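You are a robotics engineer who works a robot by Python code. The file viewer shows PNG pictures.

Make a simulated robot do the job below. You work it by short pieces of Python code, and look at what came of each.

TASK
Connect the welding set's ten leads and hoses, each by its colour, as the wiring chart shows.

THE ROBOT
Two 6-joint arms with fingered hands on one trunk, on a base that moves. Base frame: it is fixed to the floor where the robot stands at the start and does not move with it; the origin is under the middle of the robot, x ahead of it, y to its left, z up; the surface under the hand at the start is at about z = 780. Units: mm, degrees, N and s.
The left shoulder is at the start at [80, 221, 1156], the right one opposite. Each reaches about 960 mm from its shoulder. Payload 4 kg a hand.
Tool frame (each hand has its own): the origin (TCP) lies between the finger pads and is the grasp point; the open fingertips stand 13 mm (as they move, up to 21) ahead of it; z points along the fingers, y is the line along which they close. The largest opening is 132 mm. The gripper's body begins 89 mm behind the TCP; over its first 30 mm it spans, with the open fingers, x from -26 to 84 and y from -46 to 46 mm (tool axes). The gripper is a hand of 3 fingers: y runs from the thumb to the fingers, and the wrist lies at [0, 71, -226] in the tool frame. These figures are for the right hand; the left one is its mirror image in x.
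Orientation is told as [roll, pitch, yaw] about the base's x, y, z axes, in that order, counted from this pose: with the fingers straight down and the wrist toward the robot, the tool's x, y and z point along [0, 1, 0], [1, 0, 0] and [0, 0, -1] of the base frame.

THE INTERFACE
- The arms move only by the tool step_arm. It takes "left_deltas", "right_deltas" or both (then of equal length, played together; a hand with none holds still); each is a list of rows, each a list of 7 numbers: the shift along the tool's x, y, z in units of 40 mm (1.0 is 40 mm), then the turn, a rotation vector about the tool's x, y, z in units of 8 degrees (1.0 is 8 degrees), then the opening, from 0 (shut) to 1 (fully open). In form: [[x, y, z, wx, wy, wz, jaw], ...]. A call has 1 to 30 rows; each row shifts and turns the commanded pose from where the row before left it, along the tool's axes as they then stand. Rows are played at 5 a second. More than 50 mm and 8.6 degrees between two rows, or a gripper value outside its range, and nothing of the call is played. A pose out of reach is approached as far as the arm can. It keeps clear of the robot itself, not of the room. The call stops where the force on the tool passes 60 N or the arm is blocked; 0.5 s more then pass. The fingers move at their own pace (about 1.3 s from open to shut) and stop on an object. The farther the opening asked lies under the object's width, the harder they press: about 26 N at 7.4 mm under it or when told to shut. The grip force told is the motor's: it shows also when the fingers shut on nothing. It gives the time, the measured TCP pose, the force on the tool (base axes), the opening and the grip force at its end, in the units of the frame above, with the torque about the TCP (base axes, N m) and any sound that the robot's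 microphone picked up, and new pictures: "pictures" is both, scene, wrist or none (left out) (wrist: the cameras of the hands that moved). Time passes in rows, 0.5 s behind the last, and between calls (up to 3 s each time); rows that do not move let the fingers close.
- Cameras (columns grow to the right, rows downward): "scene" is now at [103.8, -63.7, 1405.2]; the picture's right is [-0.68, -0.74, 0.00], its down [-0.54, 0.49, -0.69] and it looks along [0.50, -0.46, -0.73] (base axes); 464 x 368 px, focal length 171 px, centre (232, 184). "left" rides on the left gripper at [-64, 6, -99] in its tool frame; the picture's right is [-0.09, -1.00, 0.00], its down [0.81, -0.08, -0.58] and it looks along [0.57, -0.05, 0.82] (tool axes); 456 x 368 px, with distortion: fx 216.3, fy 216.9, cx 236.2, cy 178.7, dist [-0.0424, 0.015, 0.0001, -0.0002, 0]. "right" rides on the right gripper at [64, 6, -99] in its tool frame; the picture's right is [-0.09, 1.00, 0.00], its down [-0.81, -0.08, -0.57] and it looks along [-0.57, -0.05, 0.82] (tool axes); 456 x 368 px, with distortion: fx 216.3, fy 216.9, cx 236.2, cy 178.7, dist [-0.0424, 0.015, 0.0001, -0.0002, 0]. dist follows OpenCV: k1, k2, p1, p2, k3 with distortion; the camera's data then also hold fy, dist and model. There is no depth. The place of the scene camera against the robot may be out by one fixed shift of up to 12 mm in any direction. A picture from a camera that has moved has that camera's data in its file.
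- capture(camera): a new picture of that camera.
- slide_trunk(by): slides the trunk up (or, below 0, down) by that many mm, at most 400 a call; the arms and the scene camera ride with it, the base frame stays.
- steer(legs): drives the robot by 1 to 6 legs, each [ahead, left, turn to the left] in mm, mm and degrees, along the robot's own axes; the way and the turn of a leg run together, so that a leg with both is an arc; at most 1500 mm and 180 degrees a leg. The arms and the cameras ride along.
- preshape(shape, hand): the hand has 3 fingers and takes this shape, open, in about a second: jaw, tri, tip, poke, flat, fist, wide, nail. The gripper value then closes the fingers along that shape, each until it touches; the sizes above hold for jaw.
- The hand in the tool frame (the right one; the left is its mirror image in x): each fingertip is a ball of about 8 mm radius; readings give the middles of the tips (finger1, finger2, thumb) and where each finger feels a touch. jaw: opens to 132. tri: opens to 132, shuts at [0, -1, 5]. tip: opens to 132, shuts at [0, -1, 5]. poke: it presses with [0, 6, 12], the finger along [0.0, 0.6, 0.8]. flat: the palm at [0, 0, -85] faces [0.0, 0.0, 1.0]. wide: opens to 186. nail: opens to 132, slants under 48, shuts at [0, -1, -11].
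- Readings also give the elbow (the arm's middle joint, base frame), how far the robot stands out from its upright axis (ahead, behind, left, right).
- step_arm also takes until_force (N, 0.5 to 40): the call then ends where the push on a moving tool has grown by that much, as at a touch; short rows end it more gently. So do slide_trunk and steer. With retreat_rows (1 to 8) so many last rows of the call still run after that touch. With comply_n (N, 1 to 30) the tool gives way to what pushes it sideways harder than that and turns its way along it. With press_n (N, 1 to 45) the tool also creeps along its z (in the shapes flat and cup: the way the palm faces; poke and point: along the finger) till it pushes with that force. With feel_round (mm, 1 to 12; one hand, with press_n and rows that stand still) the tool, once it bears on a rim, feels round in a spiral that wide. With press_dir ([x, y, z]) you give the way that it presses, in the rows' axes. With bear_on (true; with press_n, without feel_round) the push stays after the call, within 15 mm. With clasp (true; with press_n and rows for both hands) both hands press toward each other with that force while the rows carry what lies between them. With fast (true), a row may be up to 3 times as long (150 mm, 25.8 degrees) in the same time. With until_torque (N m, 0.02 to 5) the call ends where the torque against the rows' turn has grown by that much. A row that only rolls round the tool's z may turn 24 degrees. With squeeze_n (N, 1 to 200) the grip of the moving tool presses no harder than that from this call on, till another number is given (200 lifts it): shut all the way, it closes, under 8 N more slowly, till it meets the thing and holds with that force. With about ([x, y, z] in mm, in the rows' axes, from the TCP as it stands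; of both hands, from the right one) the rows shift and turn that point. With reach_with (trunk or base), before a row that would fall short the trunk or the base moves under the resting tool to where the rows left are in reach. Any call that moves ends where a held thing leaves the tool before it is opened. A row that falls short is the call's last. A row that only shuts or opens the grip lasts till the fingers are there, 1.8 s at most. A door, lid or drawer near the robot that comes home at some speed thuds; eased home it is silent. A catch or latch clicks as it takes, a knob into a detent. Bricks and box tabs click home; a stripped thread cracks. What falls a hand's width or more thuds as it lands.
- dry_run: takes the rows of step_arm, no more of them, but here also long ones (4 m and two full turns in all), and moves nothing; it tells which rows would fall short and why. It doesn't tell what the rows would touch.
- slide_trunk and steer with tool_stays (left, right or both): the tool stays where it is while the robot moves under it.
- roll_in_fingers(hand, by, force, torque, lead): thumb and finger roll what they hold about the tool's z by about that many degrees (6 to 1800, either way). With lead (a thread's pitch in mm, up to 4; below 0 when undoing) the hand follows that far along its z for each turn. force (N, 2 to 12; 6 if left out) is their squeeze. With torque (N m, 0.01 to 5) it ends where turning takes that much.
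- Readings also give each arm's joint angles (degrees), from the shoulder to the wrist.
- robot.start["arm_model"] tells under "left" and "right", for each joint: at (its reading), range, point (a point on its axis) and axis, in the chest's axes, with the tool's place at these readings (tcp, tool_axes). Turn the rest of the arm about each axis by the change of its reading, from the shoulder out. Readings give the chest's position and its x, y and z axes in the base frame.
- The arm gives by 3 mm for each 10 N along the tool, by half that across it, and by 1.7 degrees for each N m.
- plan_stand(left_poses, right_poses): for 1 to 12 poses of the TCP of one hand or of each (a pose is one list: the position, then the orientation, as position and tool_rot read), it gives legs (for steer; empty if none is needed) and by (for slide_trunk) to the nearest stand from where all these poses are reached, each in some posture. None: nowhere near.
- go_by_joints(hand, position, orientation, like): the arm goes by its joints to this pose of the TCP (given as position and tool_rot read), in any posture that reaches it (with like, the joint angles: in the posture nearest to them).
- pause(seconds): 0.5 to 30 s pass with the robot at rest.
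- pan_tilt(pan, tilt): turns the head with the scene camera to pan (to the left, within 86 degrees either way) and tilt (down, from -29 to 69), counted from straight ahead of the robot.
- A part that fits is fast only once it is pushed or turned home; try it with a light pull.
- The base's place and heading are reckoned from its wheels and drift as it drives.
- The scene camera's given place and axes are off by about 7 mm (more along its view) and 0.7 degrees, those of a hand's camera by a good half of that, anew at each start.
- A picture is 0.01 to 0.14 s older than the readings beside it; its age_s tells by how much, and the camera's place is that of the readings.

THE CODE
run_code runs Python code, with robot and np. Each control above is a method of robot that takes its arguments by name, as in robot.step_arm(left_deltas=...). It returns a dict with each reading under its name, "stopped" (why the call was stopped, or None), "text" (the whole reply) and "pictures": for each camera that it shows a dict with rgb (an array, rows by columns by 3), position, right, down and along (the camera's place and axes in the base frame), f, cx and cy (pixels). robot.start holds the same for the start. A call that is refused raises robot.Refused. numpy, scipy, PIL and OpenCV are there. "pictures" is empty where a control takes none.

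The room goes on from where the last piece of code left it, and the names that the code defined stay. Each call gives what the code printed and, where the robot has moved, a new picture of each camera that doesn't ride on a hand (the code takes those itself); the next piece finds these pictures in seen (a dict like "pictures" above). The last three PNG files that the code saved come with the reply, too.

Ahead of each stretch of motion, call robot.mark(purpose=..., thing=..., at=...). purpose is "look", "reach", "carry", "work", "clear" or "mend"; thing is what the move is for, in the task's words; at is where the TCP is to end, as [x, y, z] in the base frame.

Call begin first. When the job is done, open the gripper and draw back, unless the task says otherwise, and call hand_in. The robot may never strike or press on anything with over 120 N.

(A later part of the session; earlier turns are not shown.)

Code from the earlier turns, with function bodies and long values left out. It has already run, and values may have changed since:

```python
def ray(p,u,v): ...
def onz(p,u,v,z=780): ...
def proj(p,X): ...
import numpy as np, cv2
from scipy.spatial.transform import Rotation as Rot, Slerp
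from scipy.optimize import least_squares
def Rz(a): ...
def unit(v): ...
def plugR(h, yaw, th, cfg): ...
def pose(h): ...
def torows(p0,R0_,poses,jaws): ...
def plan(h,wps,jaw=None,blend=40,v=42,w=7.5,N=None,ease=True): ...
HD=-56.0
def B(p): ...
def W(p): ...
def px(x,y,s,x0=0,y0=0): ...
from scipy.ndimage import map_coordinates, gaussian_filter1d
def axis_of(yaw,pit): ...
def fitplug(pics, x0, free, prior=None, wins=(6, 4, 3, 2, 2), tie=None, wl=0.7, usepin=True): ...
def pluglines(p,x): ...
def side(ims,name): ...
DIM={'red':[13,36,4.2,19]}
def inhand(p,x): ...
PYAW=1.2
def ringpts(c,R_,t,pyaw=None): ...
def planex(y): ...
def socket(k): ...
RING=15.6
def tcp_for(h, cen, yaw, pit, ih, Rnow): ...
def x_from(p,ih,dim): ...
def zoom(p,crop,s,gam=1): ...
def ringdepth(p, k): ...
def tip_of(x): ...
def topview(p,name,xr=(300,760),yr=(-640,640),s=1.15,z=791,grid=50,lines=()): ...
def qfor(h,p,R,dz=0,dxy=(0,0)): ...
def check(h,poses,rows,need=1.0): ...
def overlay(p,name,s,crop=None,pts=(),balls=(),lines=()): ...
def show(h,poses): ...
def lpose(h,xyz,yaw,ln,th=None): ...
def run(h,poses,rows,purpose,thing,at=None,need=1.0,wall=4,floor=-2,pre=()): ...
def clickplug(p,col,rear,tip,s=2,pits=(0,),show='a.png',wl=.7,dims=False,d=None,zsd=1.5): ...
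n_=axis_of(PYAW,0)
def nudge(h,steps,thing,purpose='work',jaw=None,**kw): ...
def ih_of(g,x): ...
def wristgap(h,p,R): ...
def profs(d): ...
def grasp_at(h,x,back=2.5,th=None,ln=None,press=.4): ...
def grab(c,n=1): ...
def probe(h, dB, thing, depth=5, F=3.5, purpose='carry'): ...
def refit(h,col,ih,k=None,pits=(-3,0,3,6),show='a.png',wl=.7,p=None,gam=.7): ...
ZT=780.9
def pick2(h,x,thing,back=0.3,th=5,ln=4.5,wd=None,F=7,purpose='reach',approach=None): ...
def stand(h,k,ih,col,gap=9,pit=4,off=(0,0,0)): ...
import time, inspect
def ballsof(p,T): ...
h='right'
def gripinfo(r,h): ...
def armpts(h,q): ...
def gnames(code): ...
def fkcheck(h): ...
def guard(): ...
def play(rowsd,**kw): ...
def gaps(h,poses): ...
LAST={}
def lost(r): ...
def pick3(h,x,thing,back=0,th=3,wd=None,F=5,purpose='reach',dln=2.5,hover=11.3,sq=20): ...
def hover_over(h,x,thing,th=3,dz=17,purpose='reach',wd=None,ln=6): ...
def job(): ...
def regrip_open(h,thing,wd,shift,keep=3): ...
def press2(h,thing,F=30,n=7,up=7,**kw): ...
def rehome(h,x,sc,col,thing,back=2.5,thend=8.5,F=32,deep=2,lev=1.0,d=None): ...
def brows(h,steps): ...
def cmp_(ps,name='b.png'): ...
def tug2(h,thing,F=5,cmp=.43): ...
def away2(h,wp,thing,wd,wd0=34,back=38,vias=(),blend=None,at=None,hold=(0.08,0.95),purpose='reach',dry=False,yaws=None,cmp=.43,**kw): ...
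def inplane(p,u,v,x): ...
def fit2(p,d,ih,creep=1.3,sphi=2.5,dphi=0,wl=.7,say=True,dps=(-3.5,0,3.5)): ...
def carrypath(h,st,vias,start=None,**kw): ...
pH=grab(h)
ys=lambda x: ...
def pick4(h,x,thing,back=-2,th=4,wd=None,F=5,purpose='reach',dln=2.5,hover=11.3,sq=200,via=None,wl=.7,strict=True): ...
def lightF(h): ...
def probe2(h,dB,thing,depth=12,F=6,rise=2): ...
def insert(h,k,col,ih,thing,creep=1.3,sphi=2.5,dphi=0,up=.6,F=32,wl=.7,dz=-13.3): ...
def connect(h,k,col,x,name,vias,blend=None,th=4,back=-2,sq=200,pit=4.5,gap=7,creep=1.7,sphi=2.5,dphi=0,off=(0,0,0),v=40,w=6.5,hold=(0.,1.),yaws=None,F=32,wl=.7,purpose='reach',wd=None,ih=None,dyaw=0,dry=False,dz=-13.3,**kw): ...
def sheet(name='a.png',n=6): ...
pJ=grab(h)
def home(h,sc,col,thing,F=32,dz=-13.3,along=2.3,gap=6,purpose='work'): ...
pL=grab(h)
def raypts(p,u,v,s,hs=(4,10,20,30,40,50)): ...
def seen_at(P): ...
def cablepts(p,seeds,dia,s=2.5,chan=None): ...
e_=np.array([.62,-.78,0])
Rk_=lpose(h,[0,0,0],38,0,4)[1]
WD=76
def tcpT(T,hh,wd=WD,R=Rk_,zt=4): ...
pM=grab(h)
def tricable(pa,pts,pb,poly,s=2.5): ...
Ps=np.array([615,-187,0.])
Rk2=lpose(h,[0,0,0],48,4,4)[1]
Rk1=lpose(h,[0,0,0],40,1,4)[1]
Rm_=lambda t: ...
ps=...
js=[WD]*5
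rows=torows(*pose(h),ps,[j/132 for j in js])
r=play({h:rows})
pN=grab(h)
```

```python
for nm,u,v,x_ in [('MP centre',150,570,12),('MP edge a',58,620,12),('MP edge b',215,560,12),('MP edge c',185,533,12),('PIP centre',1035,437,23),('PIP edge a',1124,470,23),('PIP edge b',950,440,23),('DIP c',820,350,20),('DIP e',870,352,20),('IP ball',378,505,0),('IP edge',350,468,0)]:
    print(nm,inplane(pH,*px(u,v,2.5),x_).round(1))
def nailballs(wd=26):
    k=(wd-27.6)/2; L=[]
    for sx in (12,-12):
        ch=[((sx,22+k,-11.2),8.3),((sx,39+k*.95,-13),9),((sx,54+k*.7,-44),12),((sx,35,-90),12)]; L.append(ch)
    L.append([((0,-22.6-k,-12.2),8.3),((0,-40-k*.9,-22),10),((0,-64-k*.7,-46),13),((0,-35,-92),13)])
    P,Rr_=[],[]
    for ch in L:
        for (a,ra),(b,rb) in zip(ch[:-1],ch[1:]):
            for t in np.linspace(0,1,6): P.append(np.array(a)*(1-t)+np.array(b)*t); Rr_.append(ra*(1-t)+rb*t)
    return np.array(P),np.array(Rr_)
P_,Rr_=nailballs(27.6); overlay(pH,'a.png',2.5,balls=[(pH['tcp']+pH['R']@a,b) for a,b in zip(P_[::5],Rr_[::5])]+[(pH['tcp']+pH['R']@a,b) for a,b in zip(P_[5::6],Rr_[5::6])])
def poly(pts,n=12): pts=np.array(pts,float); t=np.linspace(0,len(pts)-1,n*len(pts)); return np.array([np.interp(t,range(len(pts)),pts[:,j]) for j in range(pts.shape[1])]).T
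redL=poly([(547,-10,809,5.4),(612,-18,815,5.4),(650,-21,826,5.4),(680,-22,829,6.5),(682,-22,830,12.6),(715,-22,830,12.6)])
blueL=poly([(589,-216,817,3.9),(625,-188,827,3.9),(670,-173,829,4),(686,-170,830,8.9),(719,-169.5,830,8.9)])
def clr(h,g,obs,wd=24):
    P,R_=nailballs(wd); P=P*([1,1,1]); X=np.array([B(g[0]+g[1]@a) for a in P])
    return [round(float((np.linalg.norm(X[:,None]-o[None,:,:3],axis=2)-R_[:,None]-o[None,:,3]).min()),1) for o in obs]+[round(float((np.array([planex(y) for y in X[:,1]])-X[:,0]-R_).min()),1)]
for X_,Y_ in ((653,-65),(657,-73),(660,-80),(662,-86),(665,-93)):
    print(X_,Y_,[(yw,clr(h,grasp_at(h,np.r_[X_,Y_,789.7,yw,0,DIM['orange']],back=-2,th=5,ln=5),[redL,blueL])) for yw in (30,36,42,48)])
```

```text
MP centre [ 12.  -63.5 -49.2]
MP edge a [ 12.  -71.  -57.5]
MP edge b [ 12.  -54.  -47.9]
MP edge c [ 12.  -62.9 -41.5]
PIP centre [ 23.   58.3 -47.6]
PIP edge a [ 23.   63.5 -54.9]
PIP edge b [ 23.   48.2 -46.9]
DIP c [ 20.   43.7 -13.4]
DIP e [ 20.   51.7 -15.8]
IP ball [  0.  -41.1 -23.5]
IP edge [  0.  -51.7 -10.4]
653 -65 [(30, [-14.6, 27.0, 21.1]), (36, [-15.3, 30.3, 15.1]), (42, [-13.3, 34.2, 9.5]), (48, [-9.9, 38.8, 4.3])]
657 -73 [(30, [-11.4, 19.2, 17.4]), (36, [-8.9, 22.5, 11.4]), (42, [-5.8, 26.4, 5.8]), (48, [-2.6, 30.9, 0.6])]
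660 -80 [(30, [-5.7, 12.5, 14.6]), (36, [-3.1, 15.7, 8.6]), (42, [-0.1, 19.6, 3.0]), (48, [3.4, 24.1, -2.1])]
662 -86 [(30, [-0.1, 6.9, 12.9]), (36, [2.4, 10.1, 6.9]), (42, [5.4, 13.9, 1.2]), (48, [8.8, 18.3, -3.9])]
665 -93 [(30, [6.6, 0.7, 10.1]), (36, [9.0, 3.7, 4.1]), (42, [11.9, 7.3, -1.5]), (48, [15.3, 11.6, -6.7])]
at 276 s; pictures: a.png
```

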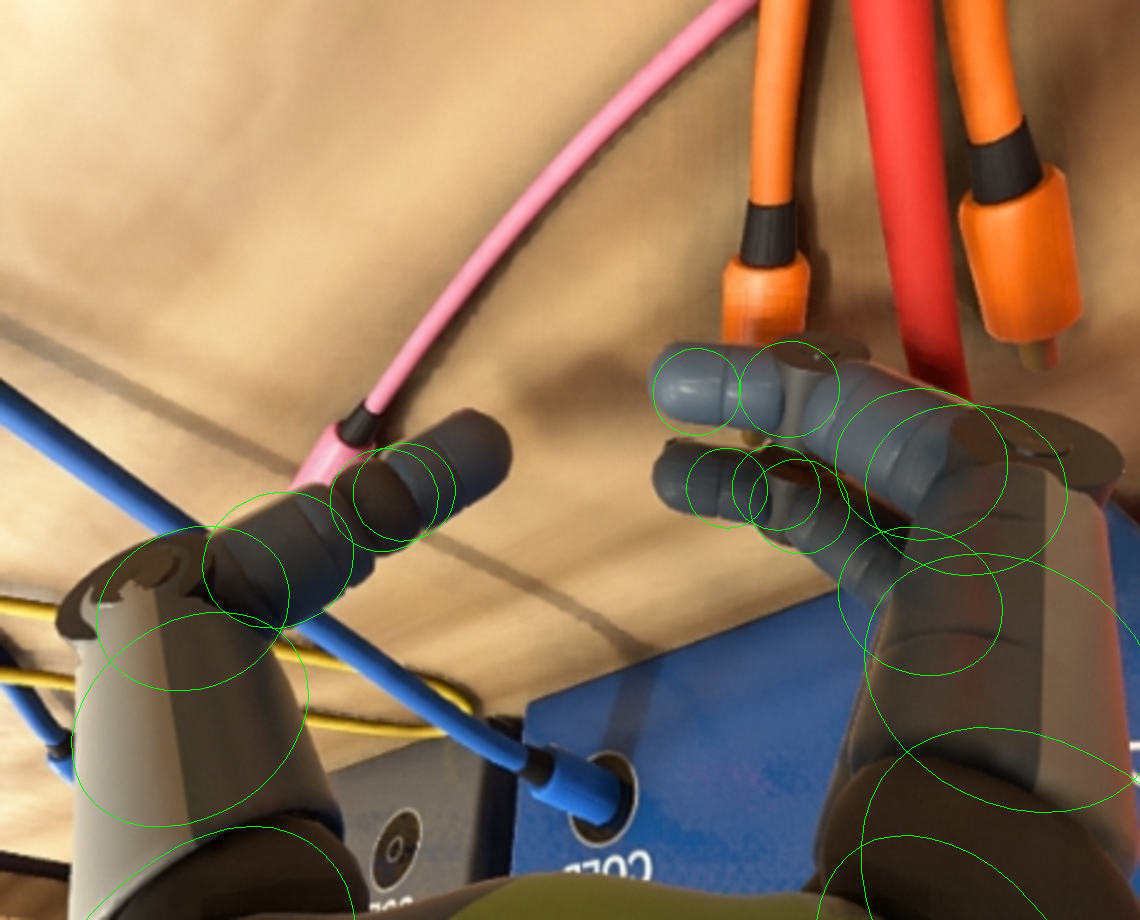

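```python
def nailballs(wd=26):
    k=(wd-27.6)/2; L=[]
    for sx in (12,-12): L.append([((sx,22+k,-11.2),8.3),((sx,42+k*.95,-13),9),((sx,57+k*.7,-46),11.5),((sx,35,-90),12)])
    L.append([((0,-22.6-k,-12.2),8.3),((0,-41-k*.9,-23),10),((0,-64-k*.7,-48),13),((0,-35,-92),13)]); P,Rr_=[],[]
    for ch in L:
        for (a,ra),(b,rb) in zip(ch[:-1],ch[1:]):
            for t in np.linspace(0,1,6): P.append(np.array(a)*(1-t)+np.array(b)*t); Rr_.append(ra*(1-t)+rb*t)
    return np.array(P),np.array(Rr_)
ge=grasp_at(h,np.r_[661,-86,789.7,41,0,DIM['orange']],back=-1,th=5,ln=5); ge[0][2]=ZT+2.5
wps=[lpose(h,[609,-109,789],47,4,5),lpose(h,[636,-98,784.5],44,5,5),ge]
poses,rows=plan(h,wps,jaw=25/132,v=16,w=5,blend=12)
for rw in rows: rw[6]=25/132
for p_ in poses: print(B(p_[0]).round(),clr(h,p_,[redL,blueL],25),round(wristgap(h,*p_)[0]))
r=run(h,poses,rows,'reach','orange plug, second end',at=ge[0].round().tolist(),floor=-20); gripinfo(r,h)
pO=grab(h); xL,e=fitplug([pO],np.r_[659,-83,789.7,46,0,DIM['orange']],[0,1,3],wins=(10,8,6,4,3,2)); print(xL,e,inhand(pO,xL))
side([overlay(pO,None,2.5,lines=pluglines(pO,xL))],'a.png')
```

```text
[ 586. -102.  798.] [40.0, 19.2, 72.9] 140
[ 601. -106.  792.] [40.6, 9.0, 59.4] 127
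[ 616. -106.  788.] [36.6, 3.1, 45.2] 111
[ 631. -100.  785.] [27.8, 0.6, 31.5] 93
[645. -93. 784.] [18.2, 3.2, 18.4] 76
[656. -87. 784.] [9.8, 8.1, 8.2] 63
[661. -85. 783.] [6.2, 10.3, 3.7] 57
clear of units 7, bench -12; right margin 44.3 end q [ -17.   31.   50.  -33.  -65. -102.]
t 277.7 stopped: None {}
  right [477.7, -512.1, 782.3] [-4.9, -5.0, 75.2] F [-0.4, 0.6, 0.4] M [0.0, 0.01, 0.01] w 24.6 g 0.2 q [ -16.9   29.4   52.2  -33.1  -65.7 -102.4]
  >> right joints allow a turn about the tool's z of: [40.0, -50.0]
  >> stops so far: 1
  bench [657.  -81.6 782.3] aim [661.1 -84.6 783.4] 7 rows
  t 277.7 width 24.6 tips [[11.7, 20.2, -10.9], [-11.3, 20.7, -11.2], [0.4, -20.8, -11.6]] touch None F [-0.7  0.   0.4] M [-1.  1.  1.]
[657.9 -75.1 789.7  44.8   0.    8.9  35.    3.5  16.1] 0.23716727987150624 (array([-4.8,  6. , -5.8]), array([-1. ,  0.1,  0.1]))
at 278 s; pictures: scene, a.png
```

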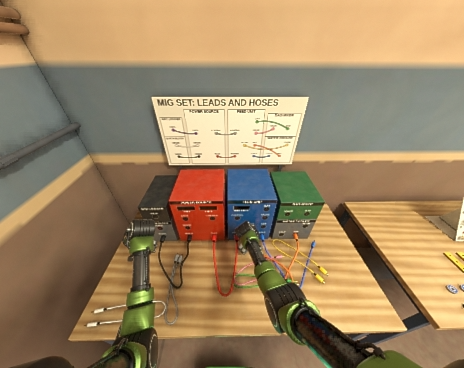

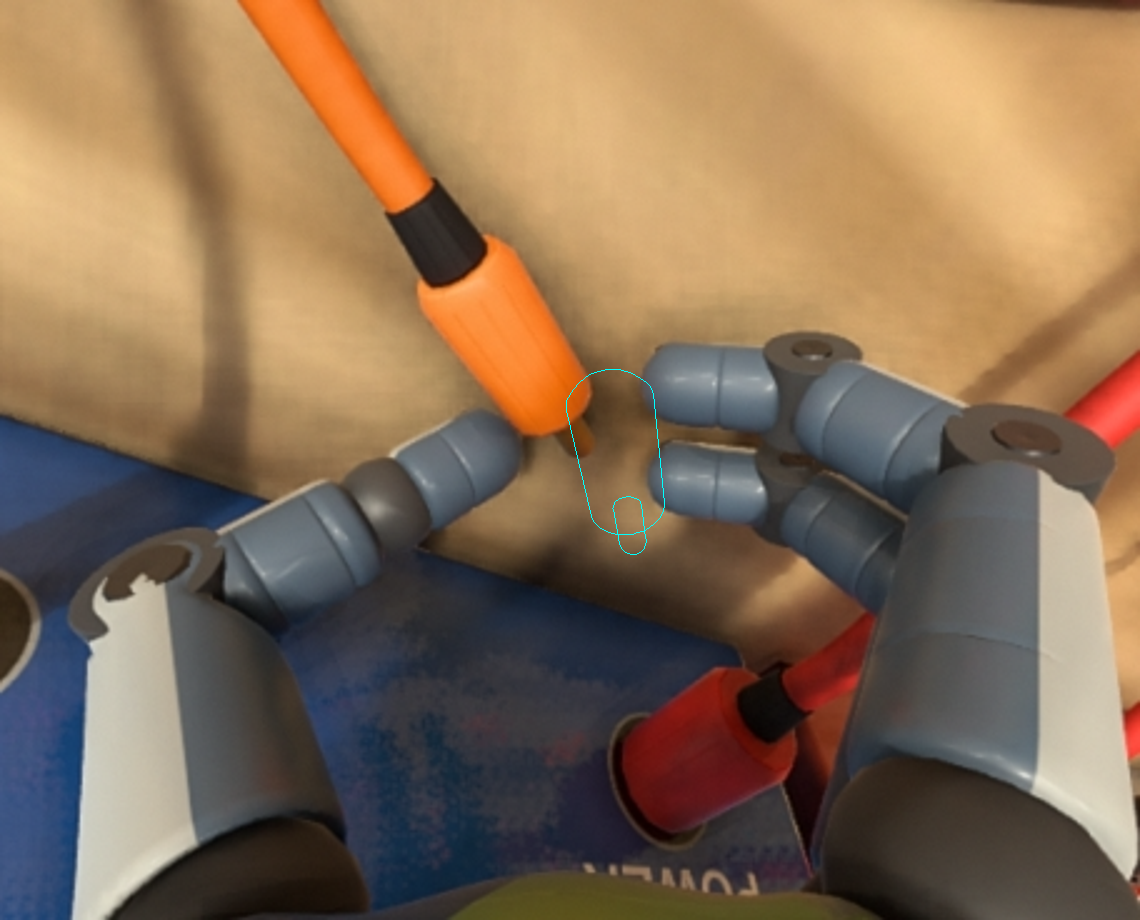

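```python
xL=clickplug(pO,'orange',(460,262),(583,453),s=2.5,pits=(0,-4,-8),show='a.png',zsd=2)
for dy in (0,-5): 
    xx=xL.copy(); xx[3]+=dy; xx[4]=0; g=grasp_at(h,xx,back=-2,th=4,ln=6); print(clr(h,g,[redL,blueL],26),qfor(h,*g),wristgap(h,*g))
S=grab('scene'); topview(S,'b.png',xr=(300,740),yr=(-520,100),s=2.4)
```

```text
orange [ 646.8 -109.5  789.4   62.1    0.     8.9   35.     3.5   16.1] err 0.39 click length 47.4
orange [ 646.6 -109.6  790.1   60.8   -4.     8.9   35.     3.5   16.1] err 0.22 click length 49.1
orange [ 646.5 -109.2  790.8   59.6   -8.     8.9   35.     3.5   16.1] err 0.12 click length 51.0
[40.6, 5.5, 2.3] (45.7, array([ -13.,   26.,   58.,  -24.,  -58., -126.])) (np.float64(76.5546392455935), np.float64(1010.5345156685626))
[37.1, 1.1, 5.8] (46.9, array([ -13.,   26.,   57.,  -27.,  -60., -120.])) (np.float64(74.74225105236759), np.float64(1010.5320298755375))
at 278 s; pictures: a.png, b.png
```

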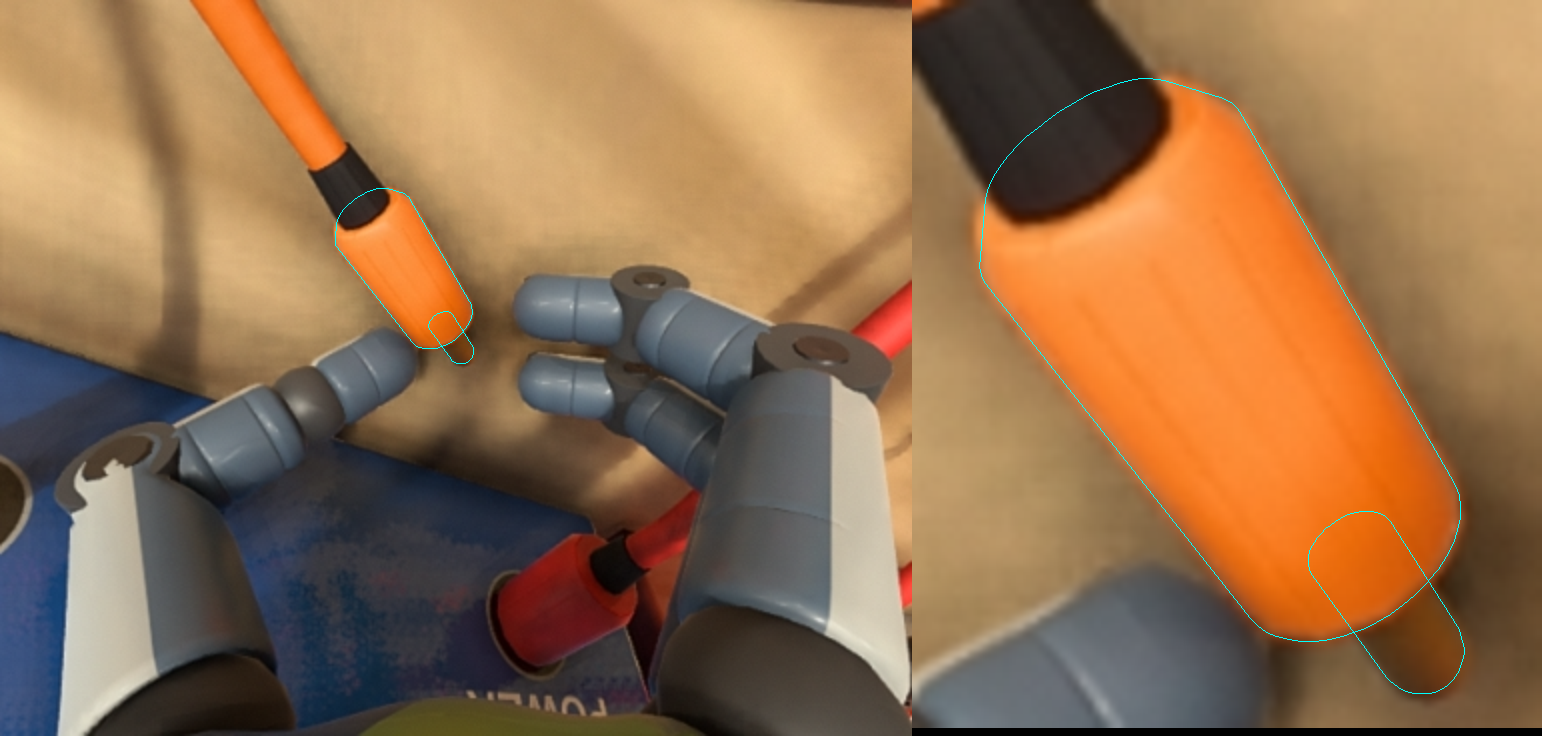

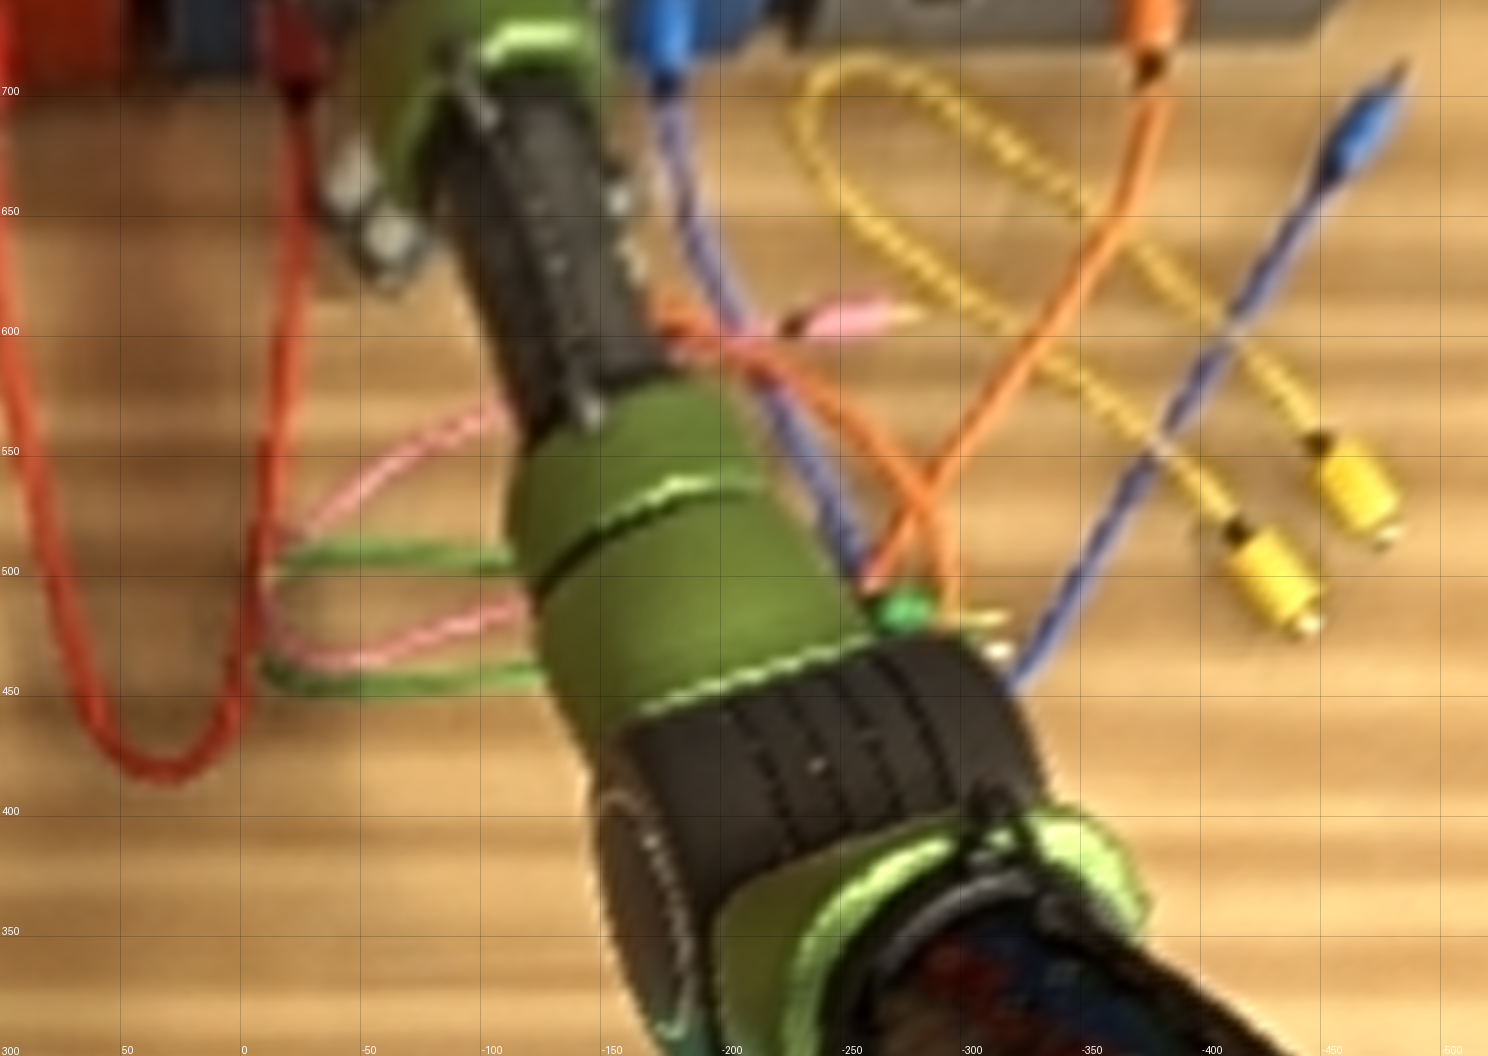

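```python
def featpts(p,x):
    a=axis_of(x[3],x[4]); c=W(x[:3]); out=[]
    for s_,rho in ((-x[6]/2,x[5]*.58),(x[6]/2-.8,x[5]*.93)):
        P=c+a*s_; v=p['position']-P; u=unit(v-(v@a)*a); out.append(P+rho*u)
    return np.array(out),a
def edgeoff(p,x,win=5):
    X,a=featpts(p,x); rgb=p['rgb'].astype(float); res=[]
    for i,P in enumerate(X):
        c=proj(p,P)[0]; t=unit(proj(p,P+a)[0]-c); n=np.array([-t[1],t[0]]); k=np.arange(-win-3,win+3.01,.25)
        pr=np.mean([[map_coordinates(rgb[...,j],[c[1]+k*t[1]+o*n[1],c[0]+k*t[0]+o*n[0]],order=1) for j in range(3)] for o in (-2,-1,0,1,2)],0).T
        ins=pr[-8:].mean(0) if i==0 else pr[:8].mean(0); f=np.linalg.norm(gaussian_filter1d(pr,2,axis=0,order=1),axis=1)
        dd=gaussian_filter1d(np.linalg.norm(pr-ins,axis=1),2,order=1)*(-1 if i==0 else 1); f=f*(dd>0); f[np.abs(k)>win]=0; j=f.argmax(); sl=slice(max(j-6,0),j+7); w_=np.clip(f[sl]-.4*f[j],0,None)
        res.append(c+t*(w_@k[sl]/w_.sum()))
    return np.array(res)
def featres(p,x,obs):
    X,a=featpts(p,x); c=proj(p,X)[0]; t=unit(c[1]-c[0]); return (obs-c)@t
def refbias(p,x): return featres(p,x,edgeoff(p,x,4))
def fit3(p,d,ih,bias,ih_guess=None,sal=.8,wl=.7,say=True):
    x00=x_from(p,ih,d); x0=x_from(p,ih_guess,d) if ih_guess else x00+[0,0,-1.5,0,0,0,0,0,0]
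    xa,e=fitplug([p],x0,[0,1,3],wins=(7,4,2),wl=wl); obs=edgeoff(p,xa); i_=inhand(p,xa)[0]
    def mk(q):
        x=xa.copy(); x[:3]=B(p['tcp']+p['R']@np.array([q[0],i_[1],q[1]])); x[4]=q[2]; return x
    f=lambda q:np.r_[(featres(p,mk(q),obs)-bias)/.3,(q[0]-ih[0][0])/sal,(q[1]-ih[0][2]-1.8)/2.5,(q[2]-x00[4])/8]
    s_=least_squares(f,[ih[0][0],ih[0][2]+1.5,x00[4]]); x=mk(s_.x)
    x,e=fitplug([p],x,[1,3],wins=(3,2),wl=wl)
    if say: print('  held',x[:5],'err %.2f'%e,'tip',tip_of(x),'in hand',inhand(p,x)[0],'dpitch %.1f'%(x[4]-x00[4]),'res',s_.fun.round(1))
    return x,inhand(p,x),e
pg=LAST['pics'][0][0]; xg_=x_from(pg,LAST['ih'],DIM['orange']); bias=refbias(pg,xg_); print(bias)
for p_,_ in LAST['pics'][:5]:
    t_=time.time(); x_,i_,e_=fit3(p_,DIM['orange'],LAST['ih'],bias)
    if p_ is not pg: sc_=ringdepth(p_,'cHOT')[0]; a_=Rz(-HD)@axis_of(x_[3],x_[4]); tp=tip_of(x_); print('     socket-tip',sc_-tp,' at mouth',sc_-(tp+a_*min(0,(sc_-tp)[0])),'%.2f s'%(time.time()-t_))
```

```text
[2.8 0.7]
  held [576.4 -72.4 789.5 -41.3   0.2] err 0.30 tip [601.7 -94.6 789.7] in hand [  1.6  -0.4 -11.1] dpitch 0.2 res [ 0.   0.  -0.2 -0.6  0. ]
  held [ 684.3 -364.8  823.4   -1.5    9.4] err 0.52 tip [ 717.4 -365.7  828.9] in hand [  1.6  -0.7 -10.1] dpitch 5.0 res [-0.   0.   0.  -0.2  0.6]
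     socket-tip [8.1 2.1 0.4]  at mouth [8.1 2.1 0.4] 0.22 s
  held [ 694.1 -362.8  826.9   -3.7    8.3] err 0.33 tip [ 727.3 -364.9  831.8] in hand [ 1.6 -1.1 -9.7] dpitch 3.9 res [-0.   0.   0.  -0.   0.5]
     socket-tip [-0.7  0.1 -2.4]  at mouth [-0.   0.  -2.3] 0.22 s
  held [ 698.8 -363.1  827.1   -3.7    8.6] err 0.56 tip [ 731.9 -365.2  832.1] in hand [ 1.8 -1.6 -8.5] dpitch 2.9 res [-0.  -0.   0.2  0.4  0.4]
     socket-tip [-6.1  0.4 -2. ]  at mouth [-0.1  0.1 -1.1] 0.22 s
  held [ 699.4 -363.3  827.2   -3.8    8.5] err 0.58 tip [ 732.6 -365.5  832.1] in hand [ 1.8 -1.6 -8.5] dpitch 2.8 res [-0.  -0.   0.2  0.4  0.4]
     socket-tip [-6.   0.5 -2. ]  at mouth [-0.1  0.1 -1.1] 0.22 s
at 278 s; pictures: none, as the robot has not moved
```

```python
def look(h,k,col,ih,bias,guess=None,wl=.7,sal=.8):
    p=grab(h); x,ih1,e=fit3(p,DIM[col],ih,bias,guess,sal=sal,wl=wl); sc,f=ringdepth(p,k); dB=sc-tip_of(x); LAST.update(x=x,ih1=ih1,sc=sc)
    LAST['pics'].append((p,pluglines(p,x)+[ringpts(sc,RING,np.linspace(0,6.3,40))])); print('  socket',sc,'ring err %.2f n %d'%(f['err'],f['n']),'to go',dB)
    return p,x,ih1,sc,dB,(e<1.0 and f['n']>25 and f['err']<.4)
def bestpose(h,sc,ih,col,gap,dyaw=0,pitmin=1.5,up=0,wg0=6):
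    d=DIM[col]; n=axis_of(PYAW,0)
    for pt in np.arange(pitmin,16,.5):
        a=axis_of(PYAW+dyaw,pt); g=tcp_for(h,W(sc+[0,0,up])-n*gap-a*(d[1]/2+d[3]),PYAW+dyaw,pt,ih,pose(h)[1])
        wg,wz=wristgap(h,g[0]+(gap+d[3]+1)*n,g[1]); th=np.degrees(np.arcsin(g[1][:,2]@n))
        if (wg>wg0 or wz>1170) and th>5.5: break
    return g,pt,th,wg
def insert(h,k,col,ih,bias,thing,F=30,wl=.7,dyaw=0,guess=None,up=.2):
    d=DIM[col]; n=axis_of(PYAW,0); nb=Rz(-HD)@n; full=d[3]-6
    p,x,ih1,sc,dB,ok=look(h,k,col,ih,bias,guess,wl)
    if not ok or np.abs(dB[1:]).max()>18 or not 0<dB[0]<28: print('  DOUBT'); return 'doubt'
    g,pt,th,wg=bestpose(h,sc,ih1,col,2.8,dyaw); poses,rows=plan(h,[g],v=7,w=3.5); print('  shift',B(g[0])-B(pose(h)[0]),'pitch %.1f tilt %.1f wrist gap %.0f rows %d'%(pt,th,wg,len(rows)))
    robot.mark(purpose='carry',thing=thing,at=(g[0]+(2.8+full)*n).round().tolist()); r=play({h:rows}); gripinfo(r,h)
    if r['stopped']: return 'stopped'
    for attempt in range(2):
        p,x,ih1,sc,dB,ok=look(h,k,col,ih,bias,ih1,wl)
        if not ok or np.abs(dB[1:]).max()>6: print('  DOUBT'); return 'doubt'
        p0=pose(h)[0]; L=dB@nb; lat=dB-L*nb+[0,0,up]; rest=L+full+1.5; sag=np.sin(np.radians(max(x[4]-2,0)))*8
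        first=[lat+nb*(L-1.8)] if (np.linalg.norm(lat)>.8 or L<1.5) else []; rest-=(L-1.8) if first else 0
        r=nudge(h,first+[nb*rest*.2,nb*rest*.24,nb*rest*.28+[0,0,sag*.5],nb*rest*.28+[0,0,sag*.5]],thing,purpose='carry',until_force=6); gripinfo(r,h)
        if lost(r): return 'lost'
        dep=(pose(h)[0]-p0)@n-L; print('  pin in by %.1f'%dep)
        if dep>3.5: break
    else: LAST['pics'].append((grab(h),[])); return 'missed'
    LAST['pics'].append((grab(h),[])); zc=(pose(h)[0]+pose(h)[1]@ih1[0])[2]; rise=float(np.clip(sc[2]-zc-.5,0,6))*.8; R_=pose(h)[1]
    rows=[list(R_.T@np.array([0,0,rise*t])/40)+[0,0,0,0] for t in (.65,.35,0,0,0,0,0)]
    robot.mark(purpose='work',thing=thing,at=(p0+n*(L+d[3])).round().tolist())
    r=play({h:rows},press_n=F,press_dir=(R_.T@axis_of(PYAW,6)).tolist(),squeeze_n=200); gripinfo(r,h); print('  rise %.1f, pin in by %.1f'%(rise,(pose(h)[0]-p0)@n-L)); LAST['pics'].append((grab(h),[]))
    return 'snap' if 'snap' in str(r.get('heard')) else 'pressed'
def connect(h,k,col,x,name,vias,blend=None,th=5,back=-2,sq=200,hth=8,gap=9,sag=5,creep=1.2,off=(0,0,0),v=40,w=6.5,hold=(0.,1.),yaws=None,F=30,wl=.7,purpose='reach',wd=None,gripped=False,dyaw=0,dry=False,obs=None,stop=False,**kw):
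    g=None; d=DIM[col]
    if dry: g=grasp_at(h,x,back=back,th=th,ln=5); ih=ih_of(g,x)
    else:
        if not gripped: pick4(h,x,col+' plug',back=back,th=th,sq=sq,purpose=purpose,wd=wd,wl=wl,**kw)
        ih=LAST['ih']; bias=LAST['bias']=refbias(LAST['pics'][0][0],LAST['xo'])
    a=ih[1]; sg=np.radians(sag); a2=unit(a+np.array([0,0,-1.])*np.tan(sg)); ihg=(ih[0]+[0,0,creep],a2); rel=np.degrees(np.arcsin(a2[2])); pt=hth-rel; a=axis_of(PYAW+dyaw,pt)
    st=tcp_for(h,W(socket(k)+off)-axis_of(PYAW,0)*gap-a*(d[1]/2+d[3]),PYAW+dyaw,pt,ihg,plugR(h,PYAW+HD,9,'A'))
    poses,rows=carrypath(h,st,vias,start=g,blend=blend or [25]*len(vias),v=v,w=w,hold=hold,yaws=yaws)
    if dry:
        show(h,poses); print('  rows',len(rows),'pitch %.1f'%pt,'wrist gap',gaps(h,poses),'at home',wristgap(h,st[0]+(gap+d[3])*n_,st[1]),'margins',[int(qfor(h,*p_)[0]) for p_ in [g]+poses],int(qfor(h,st[0]+(gap+d[3]+12)*n_,st[1])[0]))
        if obs: print('  clearances',[clr(h,p_,obs,16) for p_ in poses])
        return poses
    robot.mark(purpose='carry',thing=col+' plug to '+name,at=st[0].round().tolist()); r=play({h:rows}); gripinfo(r,h)
    if r['stopped']: return 'stopped'
    if stop: return look(h,k,col,ih,bias,ihg,wl)[-1]
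    res=insert(h,k,col,ih,bias,col+' plug into '+name,F=F,wl=wl,dyaw=dyaw,guess=ihg)
    if res=='snap':
        r,Fp=tug2(h,col+' plug in '+name,F=7,cmp=.5); LAST['pics'].append((grab(h),[]))
    return res
xg=xL.copy(); xg[3]=58.5; xg[4]=-8; xg[2]=791.5
VI=[[645,-112,835],[655,-150,885]]
ps=connect(h,'fHOT','orange',xg,'feed unit HOT',VI,blend=[20,25],th=7,hold=(.15,1.),dyaw=1.5,dry=True,obs=[redL,blueL])
```

```text
max lean 0 [[ 646  645  646  647  649  651  653  656  664  674  679]
 [-110 -111 -114 -119 -126 -133 -140 -148 -157 -165 -169]
 [ 800  819  833  844  854  863  872  880  887  890  892]
 [   1    0   -1   -2   -3   -4   -5   -6   -7   -8   -8]
 [  -5   -4   -4   -3   -3   -2   -2   -1    0    0    0]
 [ 149  143  137  131  125  119  113  107  101   96   94]
 [   9   13   17   21   25   30   34   36   34   23   17]
 [   5    5    5    5    5    5    5    7    7   12   12]
 [   5   24   38   50   59   69   77   86   92   95   96]]
  rows 11 pitch 6.0 wrist gap 39.928656586858764 at home (np.float64(13.157343104104541), np.float64(1115.277362888533)) margins [43, 45, 46, 42, 38, 35, 31, 28, 25, 22, 21, 20] 25
  clearances [[45.0, 8.3, 5.4], [48.3, 14.8, 10.3], [52.9, 20.4, 15.2], [59.9, 25.3, 20.0], [68.1, 30.8, 24.8], [75.1, 37.9, 29.9], [82.5, 44.3, 35.0], [91.0, 50.2, 38.5], [100.0, 55.0, 38.6], [107.6, 57.3, 28.3], [112.1, 59.1, 22.4]]
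at 278 s; pictures: none, as the robot has not moved
```

```python
g=grasp_at(h,xg,back=-2,th=6,ln=5); p0,R_=pose(h); U=np.array([0,0,1.])
poses,rows=plan(h,[(p0+13*U+W([-1,2,0])-W([0,0,0]),R_),(np.r_[g[0][:2],ZT+13.5],g[1])],jaw=25/132,v=14,w=6,blend=6)
print([clr(h,p_,[redL,blueL],25) for p_ in poses])
r=run(h,poses,rows,'reach','orange plug, second end',at=g[0].round().tolist(),floor=-20)
pP=grab(h); res=[]
for pt in (-4,-8,-12):
    x0=xL.copy(); x0[4]=pt; x0[2]=ZT+8.75+16*np.sin(np.radians(-pt)); x_,e=fitplug([pP,pO],x0,[0,1,2,3],wins=(5,3,2,2),prior={2:.5}); res.append((e,x_)); print(x_,e)
xL=min(res,key=lambda t:t[0])[1]; side([overlay(pP,None,2.5,lines=pluglines(pP,xL))],'a.png')
```

```text
[[4.7, 14.0, 6.6], [10.3, 13.8, 6.3], [19.3, 11.6, 4.3], [28.9, 9.1, 2.9], [36.8, 7.4, 2.2], [40.3, 6.7, 1.9]]
clear of units 8, bench -6; right margin 46.5 end q [ -15.   28.   57.  -29.  -63. -126.]
t 279.8 stopped: None {}
  right [448.6, -519.3, 794.9] [2.0, -4.9, 92.5] F [-0.3, -0.7, 0.7] M [0.01, -0.01, 0.01] w 24.6 g 0.0 q [ -14.9   27.1   58.1  -29.1  -63.7 -126.1]
  >> right joints allow a turn about the tool's z of: [50.0, -30.0]
  >> stops so far: 1
  bench [ 646.7 -109.8  794.9] aim [ 645.8 -108.4  794.4] 6 rows
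[ 649.4 -107.7  786.1   61.5   -4.     8.9   35.     3.5   16.1] 0.7975126752000055
[ 650.4 -106.1  785.7   60.    -8.     8.9   35.     3.5   16.1] 0.7204033498026726
[ 650.3 -106.2  785.5   59.8  -12.     8.9   35.     3.5   16.1] 0.9654623832858725
at 280 s; pictures: scene, a.png
```

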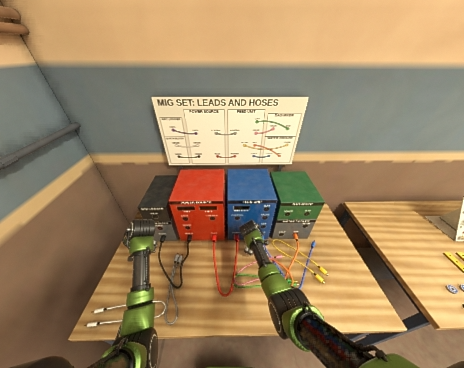

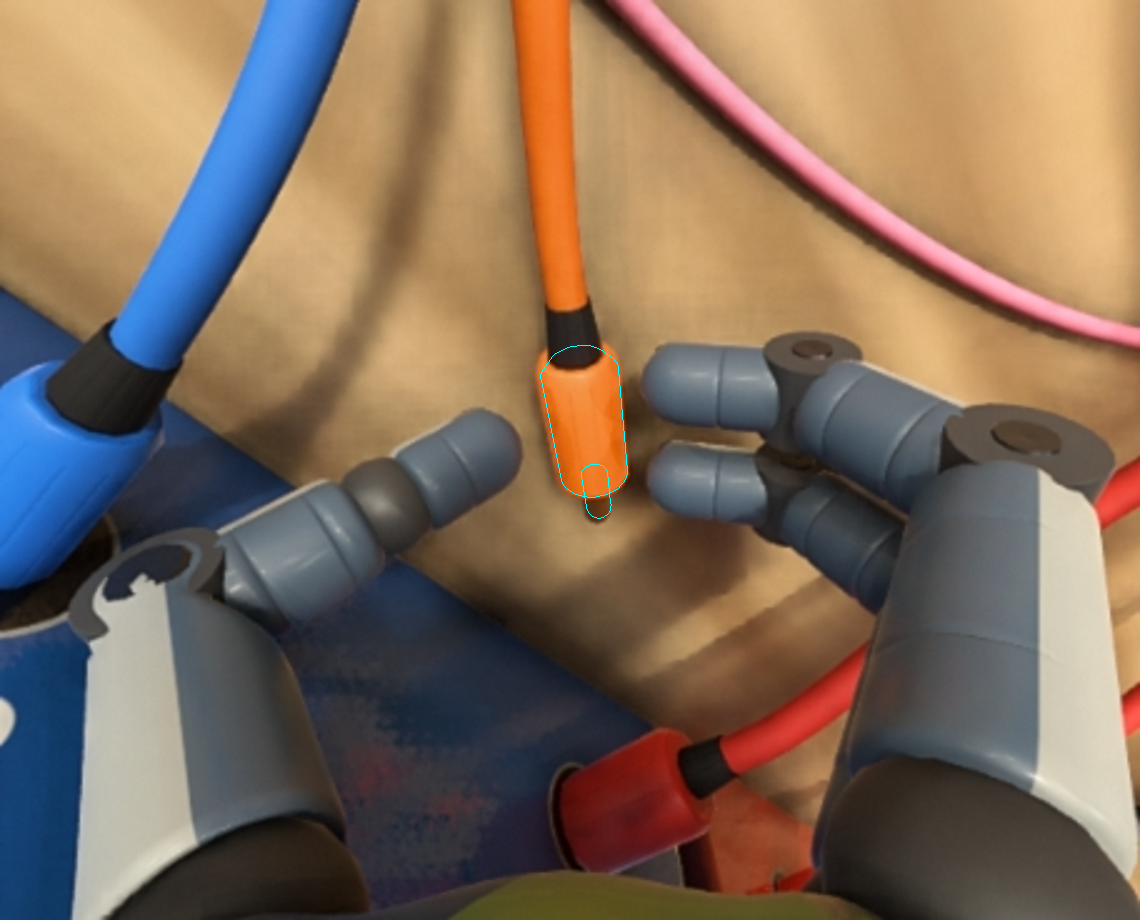

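```python
res=[]
for pt in (0,-3,-6,-9,-12):
    x0=np.r_[648,-108,ZT+8.75+16*np.sin(np.radians(-pt)),59,pt,DIM['orange']]; x_,e=fitplug([pP],x0,[0,1,3],wins=(5,3,2,2)); res.append((e,x_)); print(x_[:5],round(e,2),refbias(pP,x_))
xL=min(res,key=lambda t:t[0]+.01*abs(t[1][4]+7))[1]; print(xL)
g=grasp_at(h,xL,back=-2,th=6,ln=5); cl=clr(h,g,[redL,blueL],25); print(cl); assert min(cl)>-1
print(connect(h,'fHOT','orange',xL,'feed unit HOT',VI,blend=[20,25],th=6,hold=(.15,1.),dyaw=1.5,wd=25,dln=1.5)); sheet()
```

```text
[ 648.7 -110.1  789.6   59.7    0. ] 0.36 [3.8 1.6]
[ 648.6 -110.4  790.5   59.7   -3. ] 0.24 [3.8 1.6]
[ 648.6 -110.3  791.3   59.8   -6. ] 0.15 [2.7 1. ]
[ 648.6 -110.4  792.2   59.9   -9. ] 0.13 [0.8 0.8]
[ 648.5 -110.6  793.    60.1  -12. ] 0.24 [-1.   0.9]
[ 648.6 -110.4  792.2   59.9   -9.     8.9   35.     3.5   16.1]
[38.2, 7.6, -1.3]
Traceback (most recent call last):
  File "code161", line 5, in <module>
    g=grasp_at(h,xL,back=-2,th=6,ln=5); cl=clr(h,g,[redL,blueL],25); print(cl); assert min(cl)>-1
                                                                                       ^^^^^^^^^^
AssertionError
at 280 s; pictures: none, as the robot has not moved
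```

```python
xL=np.r_[648.6,-110.4,791.6,55.5,-7,DIM['orange']]
g=grasp_at(h,xL,back=-2,th=6,ln=3.7); cl=clr(h,g,[redL,blueL],25); print(cl); assert min(cl)>1
print(connect(h,'fHOT','orange',xL,'feed unit HOT',VI,blend=[20,25],th=6,hold=(.15,1.),dyaw=1.5,wd=25,dln=1.5)); sheet()
```

```text
[35.4, 2.5, 2.7]
right margin 47.9 end q [ -15.   28.   54.  -32.  -61. -120.]
t 280.8 stopped: None {}
  right [451.0, -519.7, 779.9] [0.8, -3.6, 89.2] F [-0.6, -0.8, -0.5] M [-0.01, 0.01, 0.01] w 24.6 g 0.2 q [ -15.4   27.1   55.4  -31.7  -61.8 -119.8]
  >> right joints allow a turn about the tool's z of: [50.0, -40.0]
  >> stops so far: 1
t 282.7 stopped: None {}
  right [450.9, -519.3, 776.7] [0.8, -3.6, 89.3] F [-1.3, -0.3, 2.3] M [-0.01, -0.04, 0.0] w 15.3 g 25.7 q [ -15.4   27.4   54.2  -32.   -60.8 -119.3]
  >> left_mean force: [0.07, 0.12, 0.08]
  >> right_mean force: [-0.27, -0.82, 3.12]
  >> right_touch: [[10.3, 9.2, -12.1], [-12.3, 8.6, -12.5], [0.5, -7.8, -14.1]]
  >> right joints allow a turn about the tool's z of: [40.0, -40.0]
  >> stops so far: 1
  t 282.7 width 15.3 tips [[12.1, 14.0, -11.5], [-11.7, 15.0, -12.8], [0.0, -14.5, -15.0]] touch [[10.3, 9.2, -12.1], [-12.3, 8.6, -12.5], [0.5, -7.8, -14.1]] F [-0.5 -1.2  2.3] M [ 3. -3.  0.]
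  bench [ 648.  -107.9  776.7] aim [ 648.2 -109.5  780.7]
  gripped [ 648.2 -110.3  791.6   56.5   -7. ] err 0.36 [  2.3  -0.3 -15.3] [-99.4   1.3  10.9]
  max lean 0 t 286.0 stopped: None {}
  right [419.2, -581.8, 887.4] [-8.1, 0.2, 37.1] F [0.1, 0.4, -0.2] M [-0.04, -0.02, 0.07] w 14.6 g 25.9 q [-11.7  31.7  64.9 -40.9 -94.5 -82.3]
  >> right_touch: [[11.1, 8.1, -11.7], [-12.5, 9.3, -12.3], [0.0, -7.3, -14.6]]
  >> right joints allow a turn about the tool's z of: [50.0, -80.0]
  >> stops so far: 1
  t 286.0 width 14.6 tips [[12.1, 14.0, -11.5], [-11.7, 15.0, -12.8], [0.0, -14.5, -13.5]] touch [[11.1, 8.1, -11.7], [-12.5, 9.3, -12.3], [0.0, -7.3, -14.6]] F [-0.3  0.3 -0.2] M [-1. -4.  7.]
  held [ 678.2 -170.4  902.     5.7    4.7] err 0.35 tip [ 711.5 -167.1  904.7] in hand [  2.2  -0.8 -14.8] dpitch 3.0 res [-0.   0.  -0.1 -0.5  0.4]
  socket [ 719.5 -169.6  904.3] ring err 0.09 n 77 to go [ 8.  -2.5 -0.4]
  shift [ 5.2 -1.5 -0.5] pitch 5.0 tilt 8.3 wrist gap 6 rows 3
t 287.4 stopped: None {}
  right [419.6, -587.4, 886.7] [-8.1, 0.1, 35.1] F [-0.1, -1.1, 0.2] M [0.02, -0.02, 0.09] w 13.6 g 25.6 q [-11.5  33.1  62.5 -41.  -94.9 -80.4]
  >> right_touch: [[11.0, 7.4, -12.7], [-12.0, 7.9, -12.7], [0.3, -9.1, -12.7]]
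  >> right joints allow a turn about the tool's z of: [60.0, -80.0]
  >> stops so far: 1
  t 287.4 width 13.6 tips [[11.2, 13.8, -11.4], [-12.4, 13.7, -12.0], [-1.0, -15.5, -12.8]] touch [[11.0, 7.4, -12.7], [-12.0, 7.9, -12.7], [0.3, -9.1, -12.7]] F [ 0.9 -0.7  0.2] M [3. 1. 9.]
  held [ 683.2 -173.2  900.3    4.6    6.9] err 0.24 tip [ 716.5 -170.5  904.4] in hand [  2.3  -1.3 -14.2] dpitch 5.1 res [-0.   0.  -0.  -0.3  0.6]
  socket [ 719.6 -170.   904.3] ring err 0.08 n 73 to go [ 3.1  0.5 -0.1]
t 289.4 stopped: stopped in row 4 (right hand): the force on the tool changed by as much as was asked; the commanded pose now lies on the row's line, as far along as the tool got {}
  right [423.5, -591.4, 886.3] [-8.0, 0.1, 35.1] F [-1.7, 1.1, 0.8] M [-0.07, -0.06, 0.06] w 14.0 g 26.0 q [-11.4  34.6  59.9 -40.9 -94.1 -79.7]
  >> right_touch: [[10.5, 8.3, -12.0], [-12.2, 9.2, -12.8], [0.0, -9.0, -12.6]]
  >> right joints allow a turn about the tool's z of: [260.0, -80.0]
  >> stops so far: 1
  >> stopped in row 4 (right hand): the force on the tool changed by as much as was asked; the commanded pose now lies on the row's line, as far along as the tool got
  went [ 4.9  0.9 -0.3] F [-1.9 -0.8  0.8] M [ 1.1 -9.2  6. ]
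  t 289.4 width 14.0 tips [[11.2, 13.8, -11.4], [-12.4, 13.7, -12.0], [-1.0, -15.5, -12.8]] touch [[10.5, 8.3, -12.0], [-12.2, 9.2, -12.8], [0.0, -9.0, -12.6]] F [-1.9 -0.8  0.8] M [ 1. -9.  6.]
  pin in by 1.9
  held [ 689.4 -172.5  900.1    4.6   10.2] err 0.32 tip [ 722.3 -169.8  906.1] in hand [  2.4  -1.4 -14.3] dpitch 8.6 res [-0.1  0.1  0.  -0.3  1.1]
  socket [ 718.6 -170.1  904.7] ring err 0.09 n 66 to go [-3.8 -0.3 -1.4]
t 291.0 stopped: stopped in row 5 (right hand): the force on the tool changed by as much as was asked; the commanded pose now lies on the row's line, as far along as the tool got {}
  right [423.1, -591.7, 885.9] [-8.5, 0.2, 34.7] F [0.2, 2.0, 1.7] M [-0.07, -0.02, 0.05] w 13.7 g 26.6 q [-11.4  34.3  60.3 -41.  -93.9 -79.1]
  >> right_touch: [[10.7, 7.2, -12.0], [-11.4, 9.0, -11.9], [0.3, -8.2, -12.8]]
  >> right joints allow a turn about the tool's z of: [260.0, -80.0]
  >> stops so far: 1
  >> stopped in row 5 (right hand): the force on the tool changed by as much as was asked; the commanded pose now lies on the row's line, as far along as the tool got
  went [-1.2 -0.4 -0.4] F [-1.5  1.3  1.7] M [-2.3 -6.9  5. ]
  t 291.0 width 13.7 tips [[11.2, 13.8, -11.4], [-11.5, 14.7, -12.0], [-1.0, -15.5, -12.8]] touch [[10.7, 7.2, -12.0], [-11.4, 9.0, -11.9], [0.3, -8.2, -12.8]] F [-1.5  1.3  1.7] M [-2. -7.  5.]
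  pin in by 2.6
missed
at 291 s; pictures: scene, a.png
```

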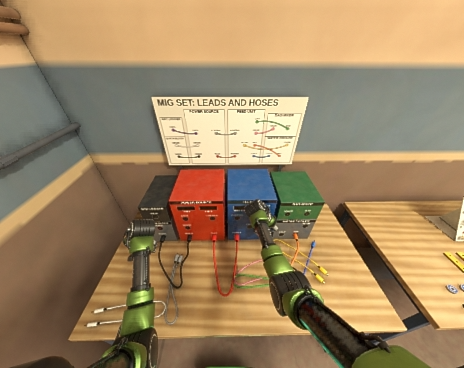

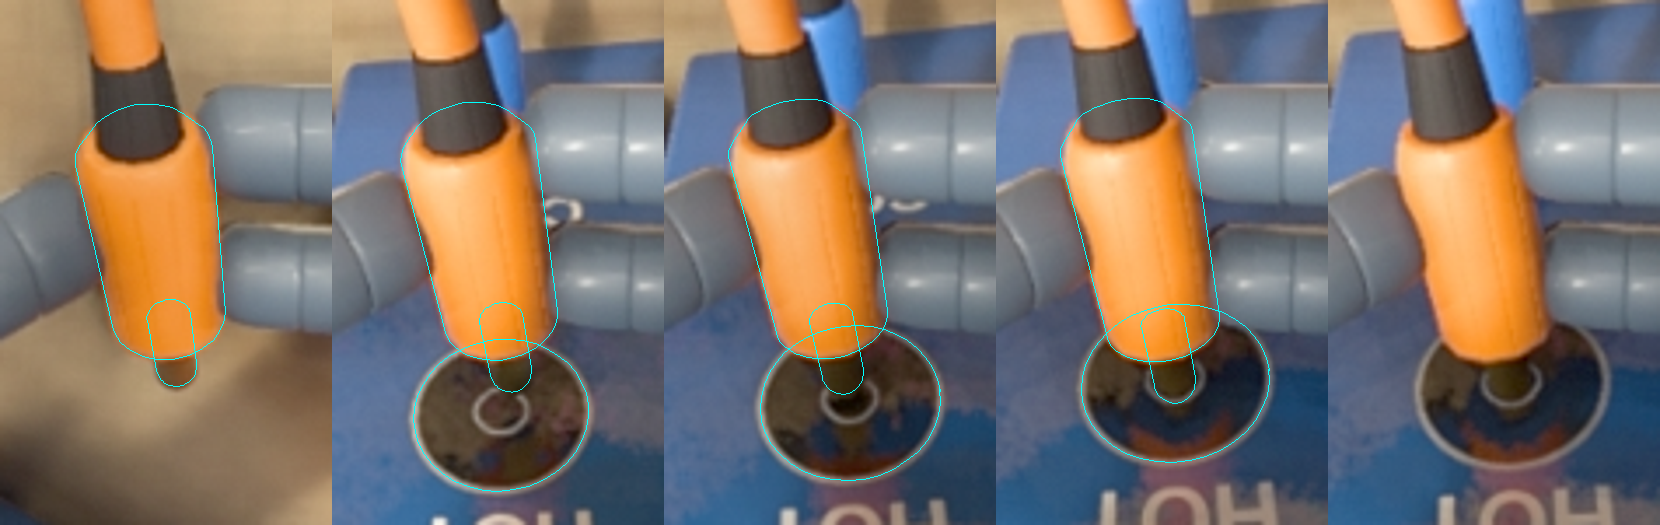

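```python
p,x,ih1,sc,dB,ok=look(h,'fHOT','orange',LAST['ih'],LAST['bias'],LAST['ih1'])
def closeup(ps,name='a.png'): side([zoom(p_,(218,195,268,255),9,.5) for p_ in ps],name)
closeup([LAST['pics'][2][0],LAST['pics'][3][0],p,pJ]); print(wristgap(h,*pose(h)))
```

```text
held [ 688.9 -172.8  899.8    5.1   11. ] err 0.32 tip [ 721.8 -169.9  906.2] in hand [  2.4  -1.2 -14.2] dpitch 8.9 res [-0.1  0.1  0.1 -0.3  1.1]
  socket [ 718.8 -170.   905. ] ring err 0.09 n 70 to go [-3.  -0.2 -1.2]
(np.float64(21.634398062665888), np.float64(1109.0919533539543))
at 291 s; pictures: a.png
```

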